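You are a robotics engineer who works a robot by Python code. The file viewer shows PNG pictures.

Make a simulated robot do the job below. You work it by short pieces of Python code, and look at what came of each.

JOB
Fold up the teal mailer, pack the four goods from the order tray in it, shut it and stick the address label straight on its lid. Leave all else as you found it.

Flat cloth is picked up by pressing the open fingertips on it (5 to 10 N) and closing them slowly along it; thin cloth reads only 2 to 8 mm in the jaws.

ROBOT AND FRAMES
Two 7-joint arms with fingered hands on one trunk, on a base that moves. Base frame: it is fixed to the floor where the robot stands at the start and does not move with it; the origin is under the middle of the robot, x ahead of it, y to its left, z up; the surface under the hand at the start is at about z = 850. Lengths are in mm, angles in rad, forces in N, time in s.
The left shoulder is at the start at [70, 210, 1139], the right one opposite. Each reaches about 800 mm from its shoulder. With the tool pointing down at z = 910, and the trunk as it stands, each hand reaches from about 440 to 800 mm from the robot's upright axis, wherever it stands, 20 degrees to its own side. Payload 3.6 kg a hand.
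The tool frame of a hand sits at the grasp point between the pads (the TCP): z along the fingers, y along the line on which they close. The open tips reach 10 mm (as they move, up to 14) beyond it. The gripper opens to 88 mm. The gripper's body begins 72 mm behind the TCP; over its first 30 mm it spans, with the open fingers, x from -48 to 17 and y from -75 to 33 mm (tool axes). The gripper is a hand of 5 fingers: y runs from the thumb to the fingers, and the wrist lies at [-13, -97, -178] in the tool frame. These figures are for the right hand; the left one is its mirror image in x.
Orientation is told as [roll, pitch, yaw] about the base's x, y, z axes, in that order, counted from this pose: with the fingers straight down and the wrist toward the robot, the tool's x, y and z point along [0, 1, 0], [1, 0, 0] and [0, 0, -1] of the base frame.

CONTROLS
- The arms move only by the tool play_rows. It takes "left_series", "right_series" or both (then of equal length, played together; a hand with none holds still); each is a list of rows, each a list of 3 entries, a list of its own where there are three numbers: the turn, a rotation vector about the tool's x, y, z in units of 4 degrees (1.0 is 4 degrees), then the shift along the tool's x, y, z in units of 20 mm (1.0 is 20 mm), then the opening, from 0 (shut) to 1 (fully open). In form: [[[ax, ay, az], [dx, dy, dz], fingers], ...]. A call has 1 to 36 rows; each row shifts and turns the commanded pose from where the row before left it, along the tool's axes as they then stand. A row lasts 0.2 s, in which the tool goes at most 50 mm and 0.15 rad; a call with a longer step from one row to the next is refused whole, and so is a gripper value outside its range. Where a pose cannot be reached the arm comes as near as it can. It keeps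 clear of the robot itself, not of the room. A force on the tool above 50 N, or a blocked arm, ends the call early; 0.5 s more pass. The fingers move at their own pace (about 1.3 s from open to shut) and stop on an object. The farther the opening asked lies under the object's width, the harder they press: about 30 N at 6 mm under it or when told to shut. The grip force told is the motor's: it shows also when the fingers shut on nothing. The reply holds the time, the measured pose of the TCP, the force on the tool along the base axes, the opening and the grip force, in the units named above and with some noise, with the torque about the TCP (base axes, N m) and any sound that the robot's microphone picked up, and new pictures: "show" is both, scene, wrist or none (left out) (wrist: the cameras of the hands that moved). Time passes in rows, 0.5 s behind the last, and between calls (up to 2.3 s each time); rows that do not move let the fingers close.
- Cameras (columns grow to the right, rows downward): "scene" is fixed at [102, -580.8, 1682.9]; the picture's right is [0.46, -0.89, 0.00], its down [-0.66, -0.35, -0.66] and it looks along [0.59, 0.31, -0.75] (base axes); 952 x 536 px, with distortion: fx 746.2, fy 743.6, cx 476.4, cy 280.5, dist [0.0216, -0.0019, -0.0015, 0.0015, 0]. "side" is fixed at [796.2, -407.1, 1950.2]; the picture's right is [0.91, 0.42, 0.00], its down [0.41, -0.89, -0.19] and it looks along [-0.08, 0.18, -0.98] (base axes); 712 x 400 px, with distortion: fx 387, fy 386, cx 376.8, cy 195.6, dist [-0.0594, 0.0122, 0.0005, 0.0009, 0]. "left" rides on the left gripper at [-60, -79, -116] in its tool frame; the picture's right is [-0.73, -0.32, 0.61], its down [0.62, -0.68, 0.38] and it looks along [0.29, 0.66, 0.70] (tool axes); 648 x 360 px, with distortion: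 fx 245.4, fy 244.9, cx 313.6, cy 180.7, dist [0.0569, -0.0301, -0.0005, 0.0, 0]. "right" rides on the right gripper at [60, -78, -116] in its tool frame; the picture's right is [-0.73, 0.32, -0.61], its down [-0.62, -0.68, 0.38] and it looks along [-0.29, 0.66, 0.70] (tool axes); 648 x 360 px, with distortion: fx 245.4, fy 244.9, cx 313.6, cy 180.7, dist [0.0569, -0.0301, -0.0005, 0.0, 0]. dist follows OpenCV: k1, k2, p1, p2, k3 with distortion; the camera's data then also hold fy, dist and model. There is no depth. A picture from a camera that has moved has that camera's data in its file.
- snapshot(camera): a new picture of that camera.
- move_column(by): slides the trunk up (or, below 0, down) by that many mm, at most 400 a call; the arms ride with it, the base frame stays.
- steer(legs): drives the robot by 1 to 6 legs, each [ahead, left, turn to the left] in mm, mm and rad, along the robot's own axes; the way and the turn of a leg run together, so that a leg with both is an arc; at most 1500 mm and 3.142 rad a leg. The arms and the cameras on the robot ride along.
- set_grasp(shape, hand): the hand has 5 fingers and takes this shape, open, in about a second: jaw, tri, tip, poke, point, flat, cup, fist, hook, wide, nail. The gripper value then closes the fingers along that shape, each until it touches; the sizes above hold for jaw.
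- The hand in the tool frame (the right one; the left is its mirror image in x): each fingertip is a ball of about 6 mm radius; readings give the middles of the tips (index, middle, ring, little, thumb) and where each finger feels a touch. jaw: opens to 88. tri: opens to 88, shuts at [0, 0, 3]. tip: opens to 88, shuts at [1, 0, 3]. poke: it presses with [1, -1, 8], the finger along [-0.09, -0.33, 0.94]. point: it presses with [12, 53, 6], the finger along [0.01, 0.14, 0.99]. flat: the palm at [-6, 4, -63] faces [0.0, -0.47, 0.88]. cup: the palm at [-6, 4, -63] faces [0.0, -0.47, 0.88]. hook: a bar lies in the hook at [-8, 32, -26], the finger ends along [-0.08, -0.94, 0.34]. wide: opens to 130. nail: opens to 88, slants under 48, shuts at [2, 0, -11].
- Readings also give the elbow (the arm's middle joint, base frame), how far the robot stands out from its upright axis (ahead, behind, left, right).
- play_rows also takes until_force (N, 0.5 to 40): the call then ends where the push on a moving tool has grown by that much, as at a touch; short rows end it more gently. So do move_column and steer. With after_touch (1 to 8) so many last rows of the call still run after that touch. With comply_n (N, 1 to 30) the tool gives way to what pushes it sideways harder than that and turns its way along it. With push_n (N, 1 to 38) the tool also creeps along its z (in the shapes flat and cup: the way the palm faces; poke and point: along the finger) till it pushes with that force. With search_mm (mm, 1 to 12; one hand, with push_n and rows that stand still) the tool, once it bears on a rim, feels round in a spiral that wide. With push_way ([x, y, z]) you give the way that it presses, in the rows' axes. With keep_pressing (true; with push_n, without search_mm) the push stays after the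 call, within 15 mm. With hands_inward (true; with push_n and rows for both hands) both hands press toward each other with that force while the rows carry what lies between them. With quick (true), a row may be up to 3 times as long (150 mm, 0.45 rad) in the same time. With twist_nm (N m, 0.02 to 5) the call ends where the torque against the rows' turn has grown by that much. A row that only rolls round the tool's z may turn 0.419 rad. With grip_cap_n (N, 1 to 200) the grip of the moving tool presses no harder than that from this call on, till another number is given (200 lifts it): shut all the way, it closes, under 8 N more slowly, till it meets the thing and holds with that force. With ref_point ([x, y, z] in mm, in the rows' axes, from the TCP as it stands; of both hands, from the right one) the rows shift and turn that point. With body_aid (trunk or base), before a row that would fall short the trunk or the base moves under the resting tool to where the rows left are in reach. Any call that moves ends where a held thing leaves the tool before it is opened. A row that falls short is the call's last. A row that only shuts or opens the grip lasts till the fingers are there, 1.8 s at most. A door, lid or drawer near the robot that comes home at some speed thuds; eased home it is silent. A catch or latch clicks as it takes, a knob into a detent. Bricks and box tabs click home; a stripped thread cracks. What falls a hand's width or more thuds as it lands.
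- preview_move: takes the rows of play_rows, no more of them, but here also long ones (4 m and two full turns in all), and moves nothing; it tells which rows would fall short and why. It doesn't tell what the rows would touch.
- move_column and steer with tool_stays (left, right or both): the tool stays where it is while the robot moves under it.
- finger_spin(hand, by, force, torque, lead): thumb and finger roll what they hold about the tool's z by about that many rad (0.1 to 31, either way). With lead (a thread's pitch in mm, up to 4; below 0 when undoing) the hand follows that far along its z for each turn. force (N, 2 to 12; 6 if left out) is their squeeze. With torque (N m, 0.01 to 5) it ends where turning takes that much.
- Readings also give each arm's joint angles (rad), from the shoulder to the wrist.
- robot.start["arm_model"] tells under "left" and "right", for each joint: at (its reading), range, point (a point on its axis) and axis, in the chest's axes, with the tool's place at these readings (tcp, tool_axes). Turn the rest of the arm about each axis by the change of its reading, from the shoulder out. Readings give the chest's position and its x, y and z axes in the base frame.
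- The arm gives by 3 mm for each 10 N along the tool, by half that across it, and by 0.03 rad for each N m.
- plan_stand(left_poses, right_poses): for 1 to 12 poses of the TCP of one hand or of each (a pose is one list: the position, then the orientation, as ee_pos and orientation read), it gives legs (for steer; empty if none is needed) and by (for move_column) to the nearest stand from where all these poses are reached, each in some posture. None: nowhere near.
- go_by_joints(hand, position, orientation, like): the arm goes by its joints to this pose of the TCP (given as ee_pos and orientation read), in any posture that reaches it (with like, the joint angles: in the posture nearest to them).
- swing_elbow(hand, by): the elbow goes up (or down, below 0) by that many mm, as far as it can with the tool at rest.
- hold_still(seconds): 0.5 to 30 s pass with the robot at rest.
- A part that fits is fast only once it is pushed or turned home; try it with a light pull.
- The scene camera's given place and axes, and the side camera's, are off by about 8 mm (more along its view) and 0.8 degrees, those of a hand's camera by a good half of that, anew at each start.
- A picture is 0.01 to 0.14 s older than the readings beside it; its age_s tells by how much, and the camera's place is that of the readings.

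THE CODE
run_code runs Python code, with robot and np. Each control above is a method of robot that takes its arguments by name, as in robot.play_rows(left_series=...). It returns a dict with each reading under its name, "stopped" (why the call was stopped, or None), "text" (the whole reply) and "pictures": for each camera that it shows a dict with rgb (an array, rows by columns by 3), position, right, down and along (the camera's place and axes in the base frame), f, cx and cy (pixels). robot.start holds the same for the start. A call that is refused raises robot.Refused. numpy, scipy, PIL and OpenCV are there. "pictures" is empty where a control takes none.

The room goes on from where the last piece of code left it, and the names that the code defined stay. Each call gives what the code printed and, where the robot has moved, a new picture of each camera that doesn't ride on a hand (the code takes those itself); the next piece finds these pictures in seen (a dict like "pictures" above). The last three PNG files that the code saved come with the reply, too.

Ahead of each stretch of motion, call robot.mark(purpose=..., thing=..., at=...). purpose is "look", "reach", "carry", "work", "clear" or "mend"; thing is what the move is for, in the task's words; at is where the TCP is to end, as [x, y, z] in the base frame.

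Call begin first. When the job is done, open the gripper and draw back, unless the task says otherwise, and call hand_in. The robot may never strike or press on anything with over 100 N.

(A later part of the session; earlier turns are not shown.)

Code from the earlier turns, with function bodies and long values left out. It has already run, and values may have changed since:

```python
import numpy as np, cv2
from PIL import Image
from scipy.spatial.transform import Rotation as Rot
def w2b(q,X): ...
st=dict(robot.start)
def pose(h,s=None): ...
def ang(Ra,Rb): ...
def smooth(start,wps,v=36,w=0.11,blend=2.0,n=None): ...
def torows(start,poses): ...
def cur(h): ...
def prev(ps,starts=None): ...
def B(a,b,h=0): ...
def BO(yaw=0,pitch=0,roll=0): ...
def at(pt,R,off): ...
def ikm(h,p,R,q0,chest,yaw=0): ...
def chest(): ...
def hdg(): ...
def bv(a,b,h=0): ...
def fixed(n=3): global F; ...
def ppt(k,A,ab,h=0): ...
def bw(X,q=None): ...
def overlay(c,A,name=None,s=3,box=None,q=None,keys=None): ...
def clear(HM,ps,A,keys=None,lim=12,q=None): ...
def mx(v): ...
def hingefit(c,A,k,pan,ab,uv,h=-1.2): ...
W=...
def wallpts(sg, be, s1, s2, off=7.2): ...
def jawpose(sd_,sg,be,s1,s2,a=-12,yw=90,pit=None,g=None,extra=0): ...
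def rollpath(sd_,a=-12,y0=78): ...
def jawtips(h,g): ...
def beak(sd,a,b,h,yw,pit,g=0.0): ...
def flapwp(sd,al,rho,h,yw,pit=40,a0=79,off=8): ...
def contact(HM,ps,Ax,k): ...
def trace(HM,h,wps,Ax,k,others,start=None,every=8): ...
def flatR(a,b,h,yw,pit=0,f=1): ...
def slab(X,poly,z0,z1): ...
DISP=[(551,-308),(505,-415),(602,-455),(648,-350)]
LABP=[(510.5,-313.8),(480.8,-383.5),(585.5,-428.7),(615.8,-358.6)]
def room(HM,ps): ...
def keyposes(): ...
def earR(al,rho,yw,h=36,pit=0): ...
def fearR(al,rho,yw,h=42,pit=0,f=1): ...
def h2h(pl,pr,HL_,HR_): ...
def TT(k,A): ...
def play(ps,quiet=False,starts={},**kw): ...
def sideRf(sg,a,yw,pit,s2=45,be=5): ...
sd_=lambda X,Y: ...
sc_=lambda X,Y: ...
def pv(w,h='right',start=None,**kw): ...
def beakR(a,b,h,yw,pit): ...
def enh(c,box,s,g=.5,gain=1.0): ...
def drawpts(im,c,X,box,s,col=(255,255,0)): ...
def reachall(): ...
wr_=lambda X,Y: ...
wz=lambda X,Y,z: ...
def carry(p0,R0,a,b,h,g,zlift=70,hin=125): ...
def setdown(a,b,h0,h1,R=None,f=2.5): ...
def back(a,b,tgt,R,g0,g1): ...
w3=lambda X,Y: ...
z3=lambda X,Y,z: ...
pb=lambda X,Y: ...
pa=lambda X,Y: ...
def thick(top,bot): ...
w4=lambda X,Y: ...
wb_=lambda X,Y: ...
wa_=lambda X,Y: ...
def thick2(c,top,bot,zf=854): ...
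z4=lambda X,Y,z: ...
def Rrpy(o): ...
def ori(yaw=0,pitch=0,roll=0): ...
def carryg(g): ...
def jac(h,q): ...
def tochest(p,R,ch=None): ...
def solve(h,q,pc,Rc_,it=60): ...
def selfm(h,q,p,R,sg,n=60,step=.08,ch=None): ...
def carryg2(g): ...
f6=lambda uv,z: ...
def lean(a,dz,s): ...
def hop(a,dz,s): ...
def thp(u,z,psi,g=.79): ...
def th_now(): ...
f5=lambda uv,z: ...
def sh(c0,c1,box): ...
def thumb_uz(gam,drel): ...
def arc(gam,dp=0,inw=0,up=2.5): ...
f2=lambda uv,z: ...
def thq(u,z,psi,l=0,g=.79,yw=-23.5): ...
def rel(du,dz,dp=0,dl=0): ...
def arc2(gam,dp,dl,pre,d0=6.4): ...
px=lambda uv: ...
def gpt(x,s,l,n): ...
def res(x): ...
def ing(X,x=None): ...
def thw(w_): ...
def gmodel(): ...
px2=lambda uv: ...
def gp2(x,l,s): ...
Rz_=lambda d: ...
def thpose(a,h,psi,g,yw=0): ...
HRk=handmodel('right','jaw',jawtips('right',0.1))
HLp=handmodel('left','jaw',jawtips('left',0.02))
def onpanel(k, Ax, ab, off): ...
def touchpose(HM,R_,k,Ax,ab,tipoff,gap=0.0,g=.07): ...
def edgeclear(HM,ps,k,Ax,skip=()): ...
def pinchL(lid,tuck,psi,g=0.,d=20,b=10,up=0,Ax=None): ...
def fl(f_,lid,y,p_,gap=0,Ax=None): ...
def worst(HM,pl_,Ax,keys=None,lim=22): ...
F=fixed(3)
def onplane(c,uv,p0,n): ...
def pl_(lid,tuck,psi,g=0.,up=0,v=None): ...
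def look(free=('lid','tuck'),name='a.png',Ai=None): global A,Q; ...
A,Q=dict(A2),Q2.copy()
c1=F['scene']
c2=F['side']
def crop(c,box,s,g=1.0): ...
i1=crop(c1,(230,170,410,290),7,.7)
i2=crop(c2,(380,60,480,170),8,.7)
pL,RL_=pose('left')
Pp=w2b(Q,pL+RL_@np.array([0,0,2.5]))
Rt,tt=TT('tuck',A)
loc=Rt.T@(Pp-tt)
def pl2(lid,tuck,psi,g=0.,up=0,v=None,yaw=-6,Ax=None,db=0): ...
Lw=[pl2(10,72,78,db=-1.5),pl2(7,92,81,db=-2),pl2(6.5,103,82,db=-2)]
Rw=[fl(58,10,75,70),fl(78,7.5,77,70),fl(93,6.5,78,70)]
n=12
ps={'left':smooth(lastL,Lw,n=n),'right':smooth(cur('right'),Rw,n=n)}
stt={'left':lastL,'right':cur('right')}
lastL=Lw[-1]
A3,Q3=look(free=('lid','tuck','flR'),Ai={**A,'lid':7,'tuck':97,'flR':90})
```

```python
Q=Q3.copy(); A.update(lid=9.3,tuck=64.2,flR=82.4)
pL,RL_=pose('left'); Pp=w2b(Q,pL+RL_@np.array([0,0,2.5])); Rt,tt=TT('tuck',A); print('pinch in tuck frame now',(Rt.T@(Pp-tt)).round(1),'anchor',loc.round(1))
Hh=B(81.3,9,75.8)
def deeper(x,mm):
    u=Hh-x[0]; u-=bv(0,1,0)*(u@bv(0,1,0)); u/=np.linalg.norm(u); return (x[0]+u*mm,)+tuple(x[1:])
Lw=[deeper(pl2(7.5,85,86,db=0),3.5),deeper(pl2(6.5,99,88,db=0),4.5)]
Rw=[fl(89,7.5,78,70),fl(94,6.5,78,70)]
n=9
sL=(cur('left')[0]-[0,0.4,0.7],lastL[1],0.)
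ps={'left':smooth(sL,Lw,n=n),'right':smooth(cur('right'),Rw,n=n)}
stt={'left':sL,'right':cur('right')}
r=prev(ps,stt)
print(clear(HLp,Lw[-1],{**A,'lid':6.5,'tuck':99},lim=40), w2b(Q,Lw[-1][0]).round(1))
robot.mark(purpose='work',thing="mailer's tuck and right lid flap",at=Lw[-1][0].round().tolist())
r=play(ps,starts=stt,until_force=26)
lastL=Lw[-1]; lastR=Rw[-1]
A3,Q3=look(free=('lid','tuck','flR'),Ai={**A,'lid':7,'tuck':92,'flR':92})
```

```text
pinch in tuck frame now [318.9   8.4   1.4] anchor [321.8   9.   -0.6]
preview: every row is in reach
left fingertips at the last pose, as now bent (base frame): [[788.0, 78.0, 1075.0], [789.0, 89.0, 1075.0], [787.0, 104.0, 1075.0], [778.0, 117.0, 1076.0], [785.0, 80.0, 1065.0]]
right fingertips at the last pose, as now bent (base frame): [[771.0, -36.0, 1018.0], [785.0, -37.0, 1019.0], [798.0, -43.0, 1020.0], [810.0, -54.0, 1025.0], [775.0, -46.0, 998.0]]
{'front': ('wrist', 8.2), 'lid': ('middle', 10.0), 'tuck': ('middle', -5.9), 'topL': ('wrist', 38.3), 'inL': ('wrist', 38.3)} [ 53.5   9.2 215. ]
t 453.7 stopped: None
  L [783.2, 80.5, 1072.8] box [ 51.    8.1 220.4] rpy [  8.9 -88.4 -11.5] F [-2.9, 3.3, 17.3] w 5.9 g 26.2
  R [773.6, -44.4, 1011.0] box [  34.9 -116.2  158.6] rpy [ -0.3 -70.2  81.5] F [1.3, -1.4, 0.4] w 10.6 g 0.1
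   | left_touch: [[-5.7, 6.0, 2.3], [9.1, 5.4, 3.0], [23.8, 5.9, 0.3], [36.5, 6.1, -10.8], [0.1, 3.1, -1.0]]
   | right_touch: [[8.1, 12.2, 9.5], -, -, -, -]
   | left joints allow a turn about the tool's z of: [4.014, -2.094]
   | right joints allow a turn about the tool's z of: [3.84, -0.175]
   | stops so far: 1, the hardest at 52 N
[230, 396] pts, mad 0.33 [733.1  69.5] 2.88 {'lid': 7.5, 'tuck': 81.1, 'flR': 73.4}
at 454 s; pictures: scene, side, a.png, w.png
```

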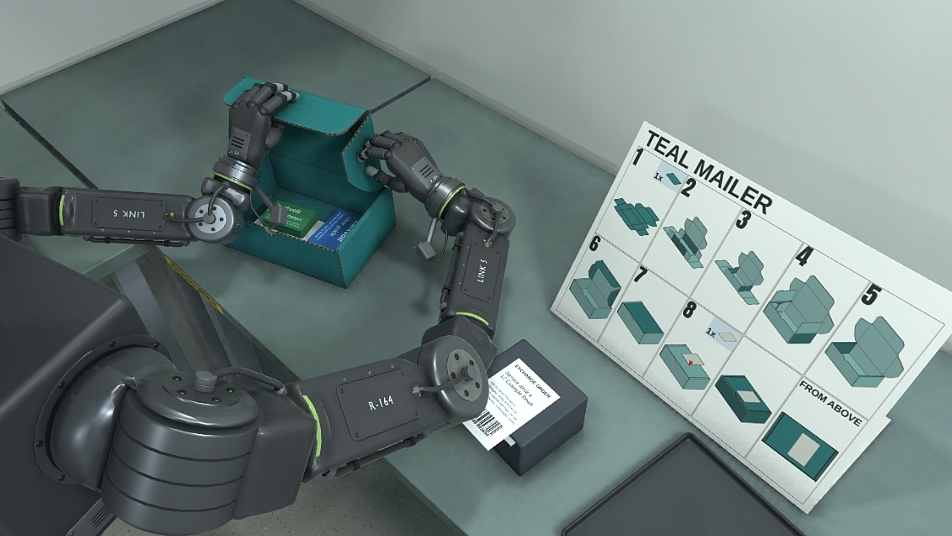

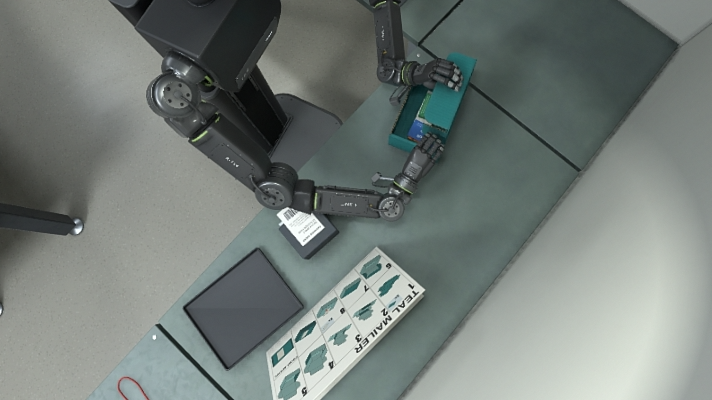

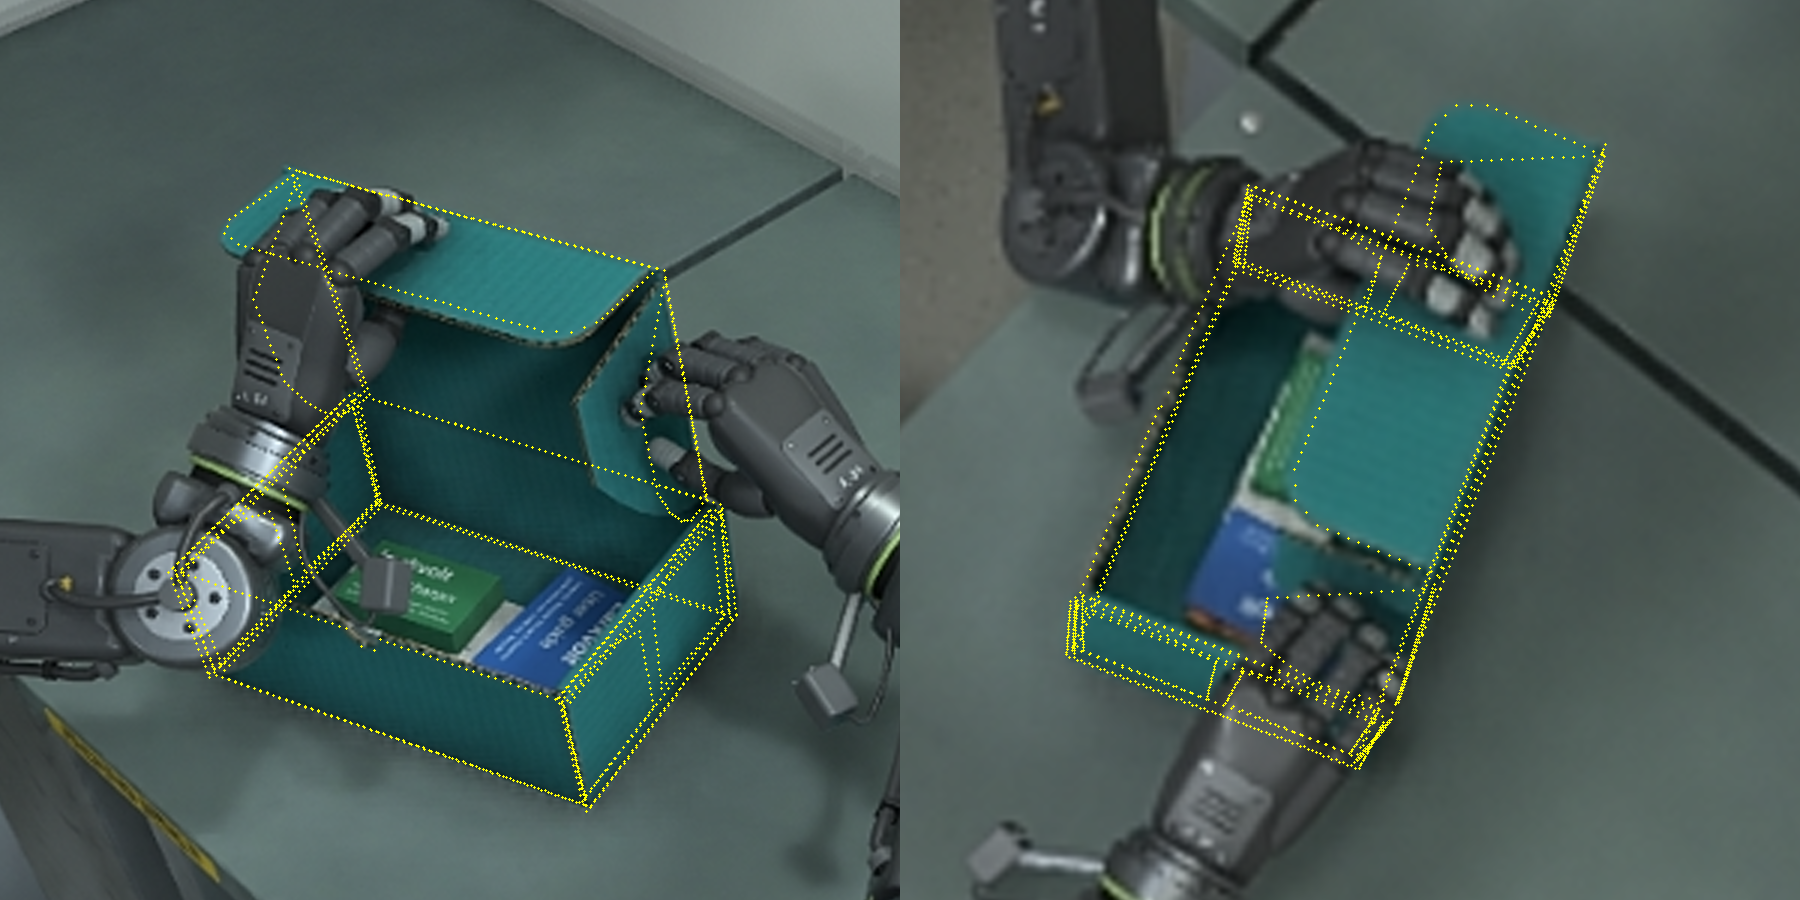

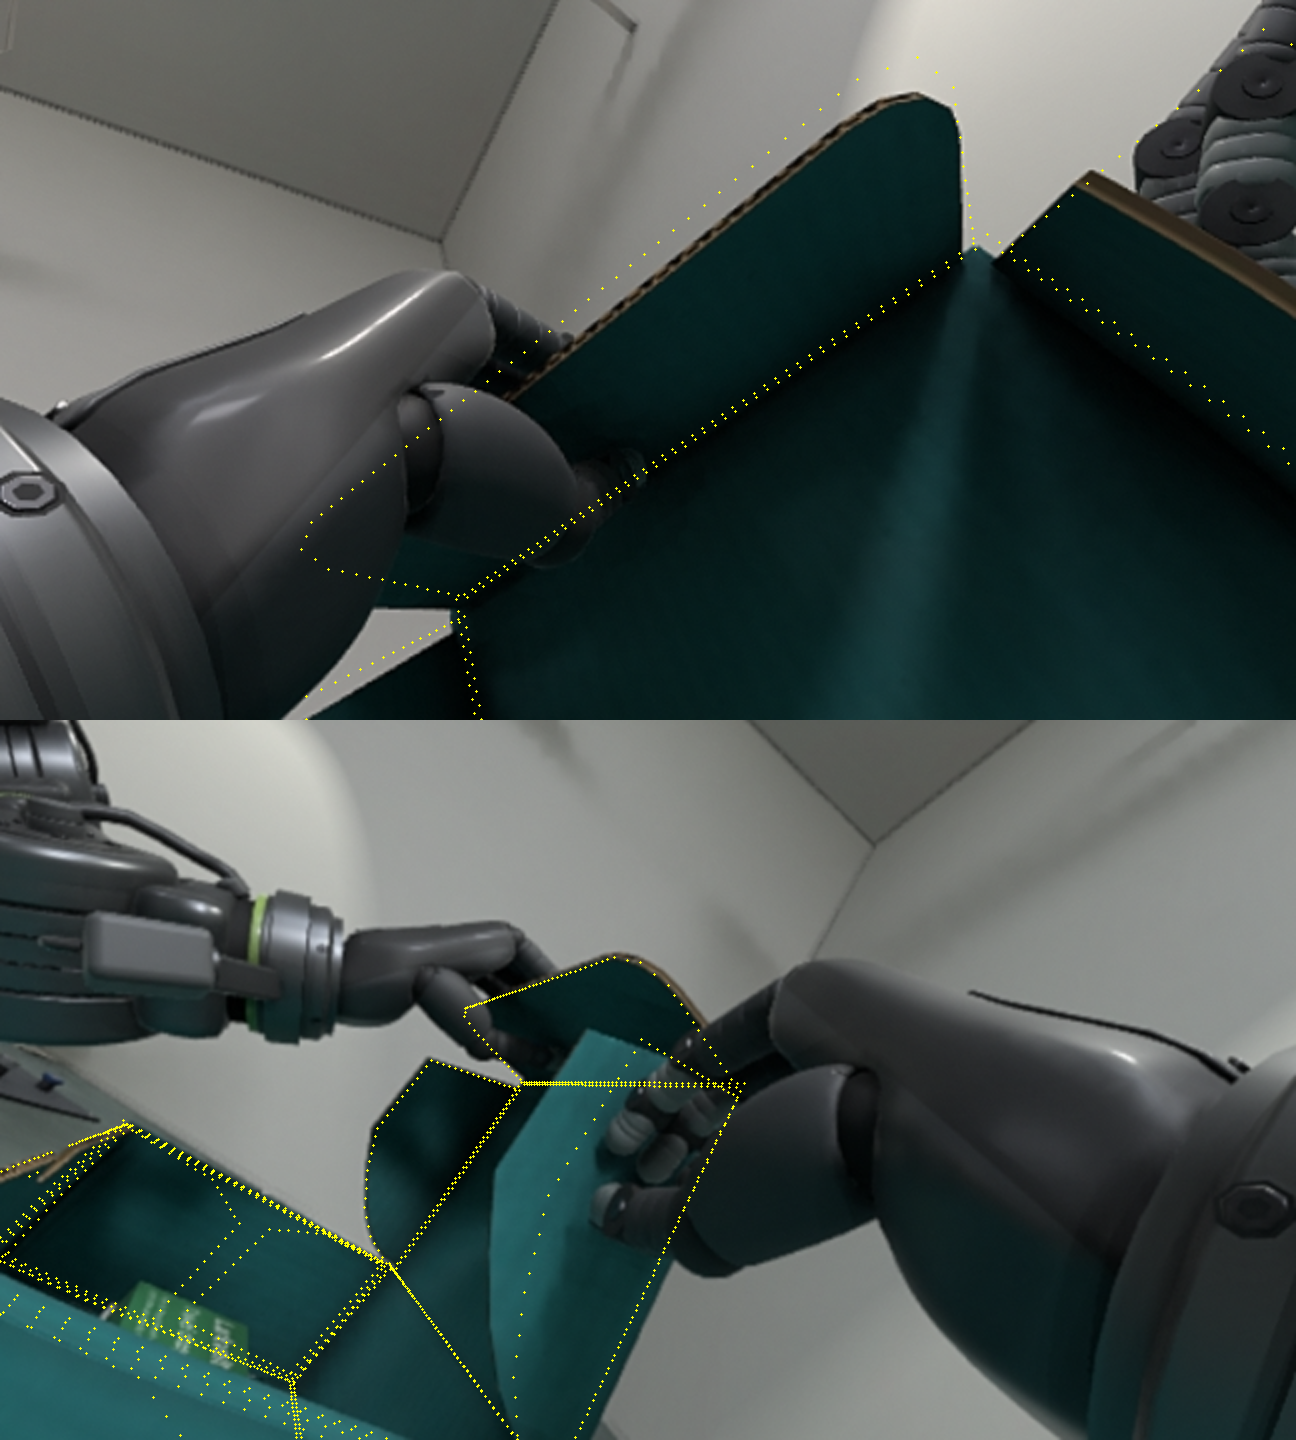

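```python
Q=Q3.copy(); A.update(lid=7.5,tuck=85,flR=98)
print('flR scene',hingefit(F['scene'],A,'flR','flR',(272,-173),np.array([150+577/3-.5,20+402/3-.5])))
print('flR right cam',hingefit(W['right'],A,'flR','flR',(272,-173),np.array([588/2-.5,(1030-720)/2-.5])),hingefit(W['right'],A,'flR','flR',(220,-173),np.array([497/2-.5,(1170-720)/2-.5])))
print('flR left cam',hingefit(W['left'],A,'flR','flR',(272,-173),np.array([1084/2-.5,180/2-.5])))
print(st['left_ft_torque'],st['left_force'],st['left_fingertips'])
pL,RL_=pose('left'); Pp=w2b(Q,pL+RL_@np.array([0,0,2.5])); Rt,tt=TT('tuck',A); print('pinch in tuck frame now',(Rt.T@(Pp-tt)).round(1),'anchor',loc.round(1))
Image.fromarray(np.hstack([overlay(F['scene'],A,None,s=5,box=(210,60,410,240),q=Q,keys=['tuck','flR','lid']),cv2.resize(overlay(F['side'],A,None,s=9,box=(385,45,485,165),q=Q,keys=['tuck','flR','lid']),(750,900))])).save('a.png')
Image.fromarray(np.vstack([overlay(W[k],A,None,s=2,box=(0,0,648,360),q=Q,keys=['tuck','flR','lid','flL']) for k in ('left','right')])).save('w.png')
```

```text
flR scene (102.0, array([ 1.1, -2.1]))
flR right cam (96.3, array([1.6, 5.4])) (103.9, array([-0.3,  2.3]))
flR left cam (102.9, array([-5.9, -7.2]))
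[0.17, -0.15, 0.06] [-2.9, 3.3, 17.3] [[-6.6, 9.0, 2.3], [9.1, 9.9, 2.6], [23.7, 9.7, -0.2], [36.2, 9.1, -9.5], [-0.2, -0.1, -1.5]]
pinch in tuck frame now [320.6   8.2   2.8] anchor [321.8   9.   -0.6]
at 454 s; pictures: a.png, w.png
```

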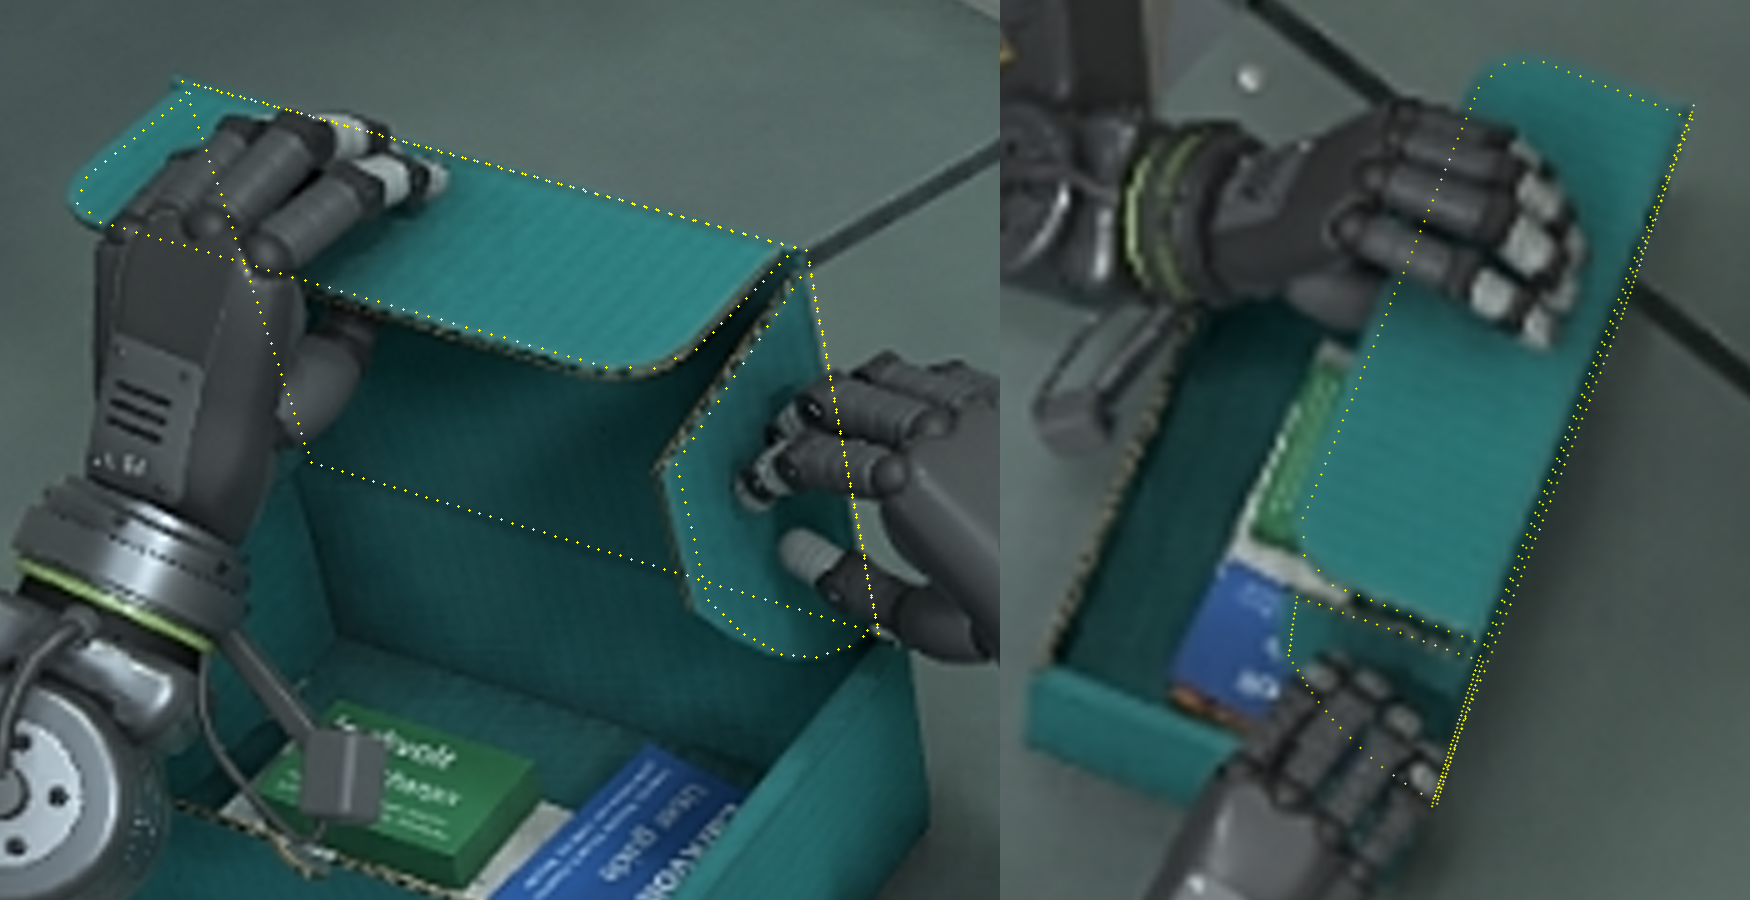

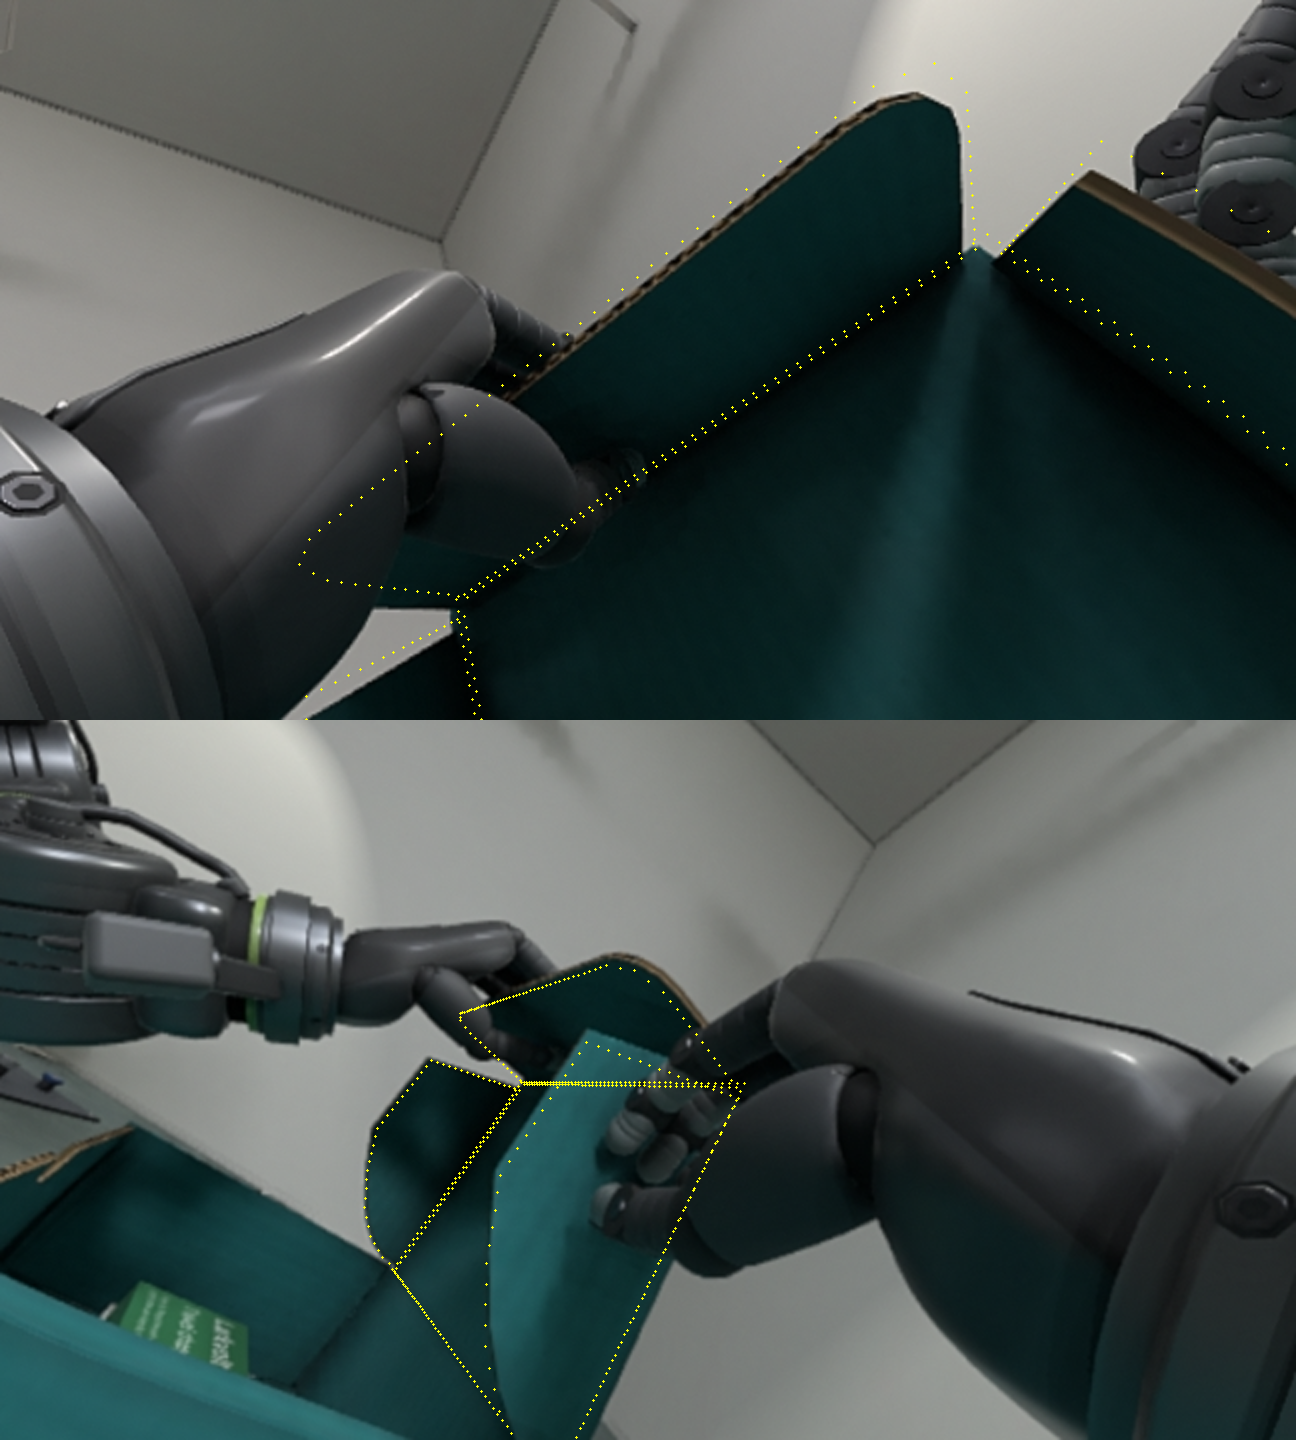

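```python
A.update(lid=7.5,tuck=86,flR=101)
Lw=[pl2(11,74,87,db=1),pl2(19,64,86,db=1.5),pl2(30,61,86,db=1.5),pl2(42,60,85,db=1.5)]
Rw=[fl(91,11,77.5,70),fl(89,19,76.5,69.5),fl(88,30,75.5,68.5),fl(88,42,75,68)]
def lin(start,wps,ts,n):
    # both hands on one clock: ts = times of the way points (0..1), eased
    from scipy.spatial.transform import Slerp
    pts=[start]+list(wps); T_=np.r_[0,ts]; sl=Slerp(T_,Rot.from_matrix([x[1] for x in pts])); Ps=np.array([np.r_[x[0],x[2]] for x in pts])
    from scipy.interpolate import PchipInterpolator as PI
    f_=PI(T_,Ps); u=np.arange(1,n+1)/n; u=.55*u+.45*(u*u*(3-2*u))
    return [(f_(t)[:3],sl(min(t,T_[-1])).as_matrix(),float(np.clip(f_(t)[3],0,1))) for t in u*T_[-1]]
ts=[.16,.38,.68,1.]
ps={'left':lin(lastL,Lw,ts,14),'right':lin(lastR,Rw,ts,14)}
stt={'left':lastL,'right':lastR}
r=prev(ps,stt)
for (lid,tk),a_,b_ in zip([(11,74),(19,64),(30,61),(42,60)],Lw,Rw):
    Ax={**A,'lid':lid,'tuck':tk,'flR':92}
    print(lid,w2b(Q,a_[0]).round(0),clear(HLp,a_,Ax,lim=25),'| R',w2b(Q,b_[0]).round(0),clear(HRk,b_,Ax,lim=25),room(HRk,b_),h2h(a_,b_,HLp,HRk))
```

```text
preview: every row is in reach
left fingertips at the last pose, as now bent (base frame): [[704.0, 70.0, 1051.0], [704.0, 85.0, 1052.0], [702.0, 101.0, 1052.0], [693.0, 113.0, 1052.0], [699.0, 77.0, 1042.0]]
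right fingertips at the last pose, as now bent (base frame): [[727.0, -43.0, 980.0], [741.0, -45.0, 980.0], [754.0, -52.0, 981.0], [765.0, -63.0, 987.0], [730.0, -54.0, 959.0]]
11 [ 41.  10. 226.] {'lid': ('middle', 13.4), 'tuck': ('index', -1.1)} | R [  30. -120.  154.] {'lid': ('ring', 15.0), 'flR': ('index', 0.8)} {'disp': ('wrist', 93), 'label': ('wrist', 120), 'table': ('wrist', 66)} 117
19 [ 20.  11. 222.] {'lid': ('middle', 13.5), 'tuck': ('index', -1.1)} | R [  19. -121.  147.] {'lid': ('ring', 16.5), 'flR': ('index', 2.2)} {'disp': ('wrist', 80), 'label': ('wrist', 106), 'table': ('wrist', 61)} 122
30 [ -7.  11. 210.] {'lid': ('middle', 12.5), 'tuck': ('index', -1.0)} | R [   5. -122.  135.] {'lid': ('ring', 17.4), 'flR': ('index', 2.9)} {'disp': ('wrist', 66), 'label': ('wrist', 91), 'table': ('wrist', 52)} 124
42 [-33.  11. 189.] {'lid': ('middle', 11.1), 'tuck': ('middle', -1.4)} | R [  -8. -122.  119.] {'lid': ('middle', 17.1), 'flR': ('index', 2.8)} {'disp': ('wrist', 54), 'label': ('wrist', 78), 'table': ('wrist', 38)} 126
at 454 s; pictures: scene, side
```

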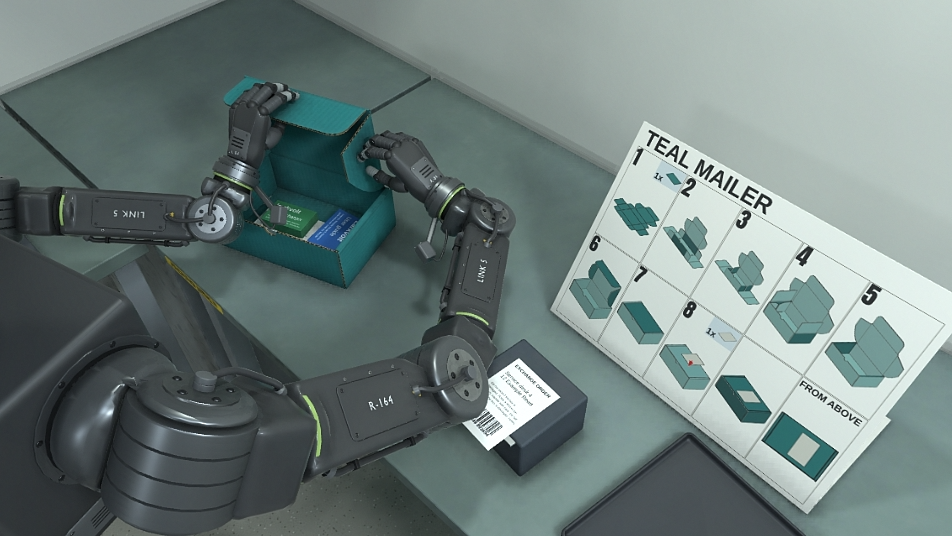

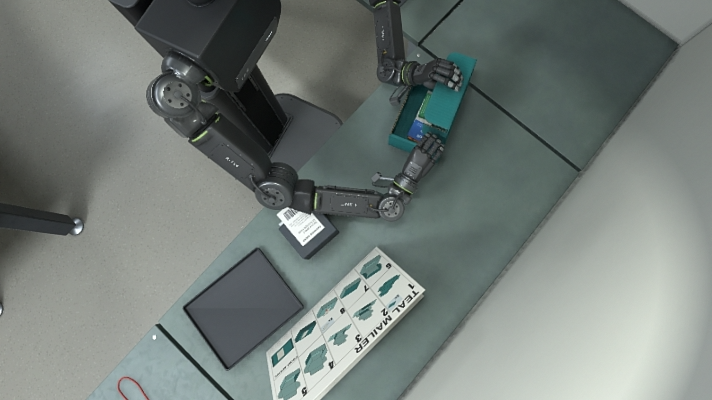

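```python
o=ikm('right',*cur('right')[:2],np.array(st['right_joint angles']),chest(),hdg()); print(np.round(o[4]),o[0].round(2))
def farm(ps_,h='right',q=None,rad=48):
    q=np.array(q if q is not None else st[h+'_joint angles']); out=[]
    for x in ps_:
        q,e1,e2,m,pts=ikm(h,x[0],x[1],q,chest(),hdg()); pts=np.array(pts)
        el=pts[3]; wr=x[0]+x[1]@np.array([-13 if h=='right' else 13,-97,-178]); X=np.linspace(el,wr,30)
        out.append((el.round(0).tolist(),int((slab(X,DISP,850,922)-rad).min()),int((slab(X,LABP,923,927)-rad).min()),round(float(m),2),int(e1)))
    return out,q
for o in farm([cur('right')]+Rw)[0]: print(o)
```

```text
[[ 239. -191. 1207.]
 [ 237. -258. 1207.]
 [ 304. -284. 1149.]
 [ 477. -323. 1026.]
 [ 570. -311.  996.]
 [ 755. -244.  980.]
 [ 763. -192.  996.]] [ 0.86  0.26 -0.78  0.88 -0.48  1.13  1.33]
([477.0, -323.0, 1026.0], 42, 42, 0.29, 0)
([472.0, -334.0, 1023.0], 36, 37, 0.32, 0)
([461.0, -348.0, 1015.0], 27, 27, 0.39, 0)
([448.0, -361.0, 1007.0], 16, 16, 0.45, 0)
([437.0, -367.0, 1000.0], 3, 3, 0.47, 0)
at 454 s; pictures: none, as the robot has not moved
```

```python
for yy,pe in [(75,56),(75,50),(82,52),(88,50)]:
    Rw=[fl(91,11,78,68),fl(89,19,78+(yy-78)*.35,70+(pe-70)*.38),fl(88,30,78+(yy-78)*.7,70+(pe-70)*.7),fl(88,42,yy,pe)]
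    print(yy,pe,farm(Rw)[0])
    ps={'left':lin(lastL,Lw,ts,14),'right':lin(lastR,Rw,ts,14)}
    r=robot.preview_move(right_series=torows(lastR,ps['right'])); print(r['text'].split('\n')[0][:200])
    Ax={**A,'lid':42,'tuck':60,'flR':88}
    print('   ',w2b(Q,Rw[-1][0]).round(0),clear(HRk,Rw[-1],Ax,lim=30),h2h(Lw[-1],Rw[-1],HLp,HRk))
```

```text
75 56 [([473.0, -334.0, 1023.0], 39, 39, 0.33, 0), ([462.0, -355.0, 1020.0], 36, 35, 0.43, 0), ([452.0, -376.0, 1020.0], 36, 34, 0.53, 0), ([444.0, -391.0, 1021.0], 35, 32, 0.61, 0)]
every row is in reach
    [  -8. -124.  120.] {'lid': ('middle', 12.2), 'sideR': ('thumb', 29.0), 'topR': ('thumb', 29.0), 'flR': ('index', -0.0)} 124
75 50 [([473.0, -334.0, 1023.0], 39, 39, 0.33, 0), ([463.0, -360.0, 1024.0], 42, 40, 0.45, 0), ([455.0, -384.0, 1030.0], 48, 46, 0.58, 0), ([451.0, -402.0, 1038.0], 54, 51, 0.68, 0)]
every row is in reach
    [  -9. -125.  121.] {'lid': ('middle', 9.5), 'tuck': ('middle', 28.3), 'flR': ('index', -0.0)} 122
82 52 [([473.0, -334.0, 1023.0], 39, 39, 0.33, 0), ([470.0, -352.0, 1029.0], 44, 43, 0.38, 0), ([467.0, -371.0, 1036.0], 50, 48, 0.43, 0), ([466.0, -383.0, 1043.0], 54, 53, 0.47, 0)]
every row is in reach
    [  -8. -124.  121.] {'lid': ('middle', 9.1), 'tuck': ('middle', 28.7), 'flR': ('index', -0.0)} 121
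88 50 [([473.0, -334.0, 1023.0], 39, 39, 0.33, 0), ([477.0, -349.0, 1036.0], 50, 49, 0.33, 0), ([480.0, -362.0, 1049.0], 61, 60, 0.33, 0), ([484.0, -371.0, 1061.0], 69, 68, 0.33, 0)]
every row is in reach
    [  -7. -126.  121.] {'lid': ('ring', 7.9), 'tuck': ('middle', 28.2), 'flR': ('middle', -0.0)} 121
at 454 s; pictures: scene, side
```

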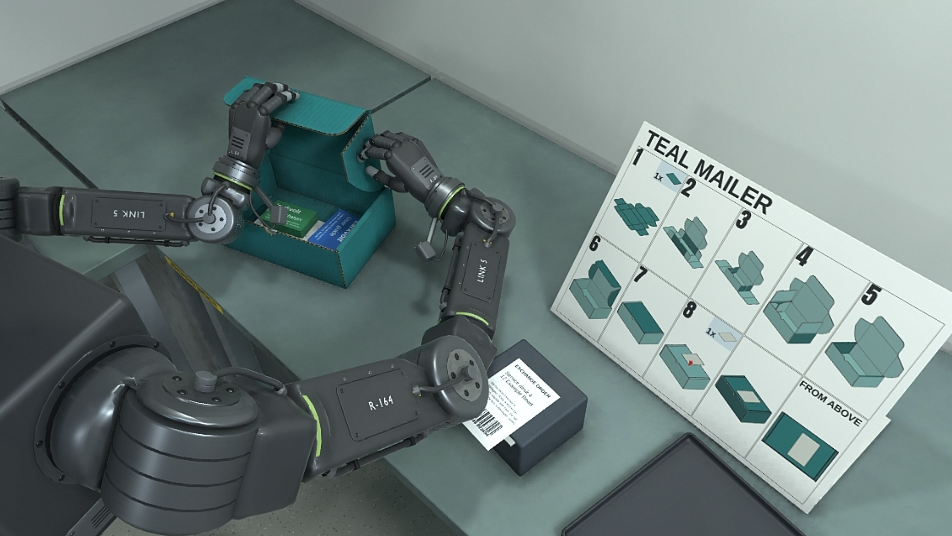

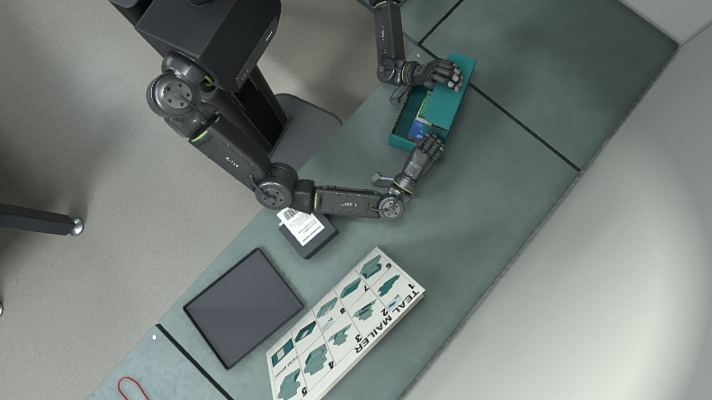

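```python
Rw=[fl(92,11,78,68),fl(90,19,79,63.5),fl(90,30,79.5,58),fl(89,42,80,53)]
ps={'left':lin(lastL,Lw,ts,14),'right':lin(lastR,Rw,ts,14)}
stt={'left':lastL,'right':lastR}
robot.mark(purpose='work',thing="mailer's lid",at=Lw[-1][0].round().tolist())
r=play(ps,starts=stt)
lastL=Lw[-1]; lastR=Rw[-1]
print(st['right_elbow'],st['left_ft_torque'])
A3,Q3=look(free=('lid','tuck'),Ai={**A,'lid':41,'tuck':60,'flR':89})
```

```text
t 457.2 stopped: None
  L [698.6, 77.9, 1043.4] box [-34.1  10.1 191. ] rpy [  0.7 -85.   -3.3] F [0.2, 2.8, 3.5] w 5.5 g 25.6
  R [729.8, -53.2, 973.4] box [  -9.5 -122.4  121. ] rpy [ -0.3 -52.9  83.4] F [-1.7, -1.9, 0.4] w 11.2 g 0.1
   | left_touch: [[-8.5, 3.7, 2.5], [7.9, 3.7, 2.9], [23.8, 3.8, 0.1], [36.0, 2.5, -9.9], [-0.4, 1.2, -1.1]]
   | right_touch: [[8.5, 11.2, 9.7], [-8.4, 26.1, -0.4], -, -, -]
   | left joints allow a turn about the tool's z of: [4.014, -1.92]
   | right joints allow a turn about the tool's z of: [4.189, -0.698]
   | stops so far: 1, the hardest at 52 N
[454.9, -382.0, 1023.1] [0.08, -0.07, 0.02]
[203, 325] pts, mad 0.30 [733.   69.6] 2.49 {'lid': 42.7, 'tuck': 43.9}
at 457 s; pictures: scene, side, a.png, w.png
```

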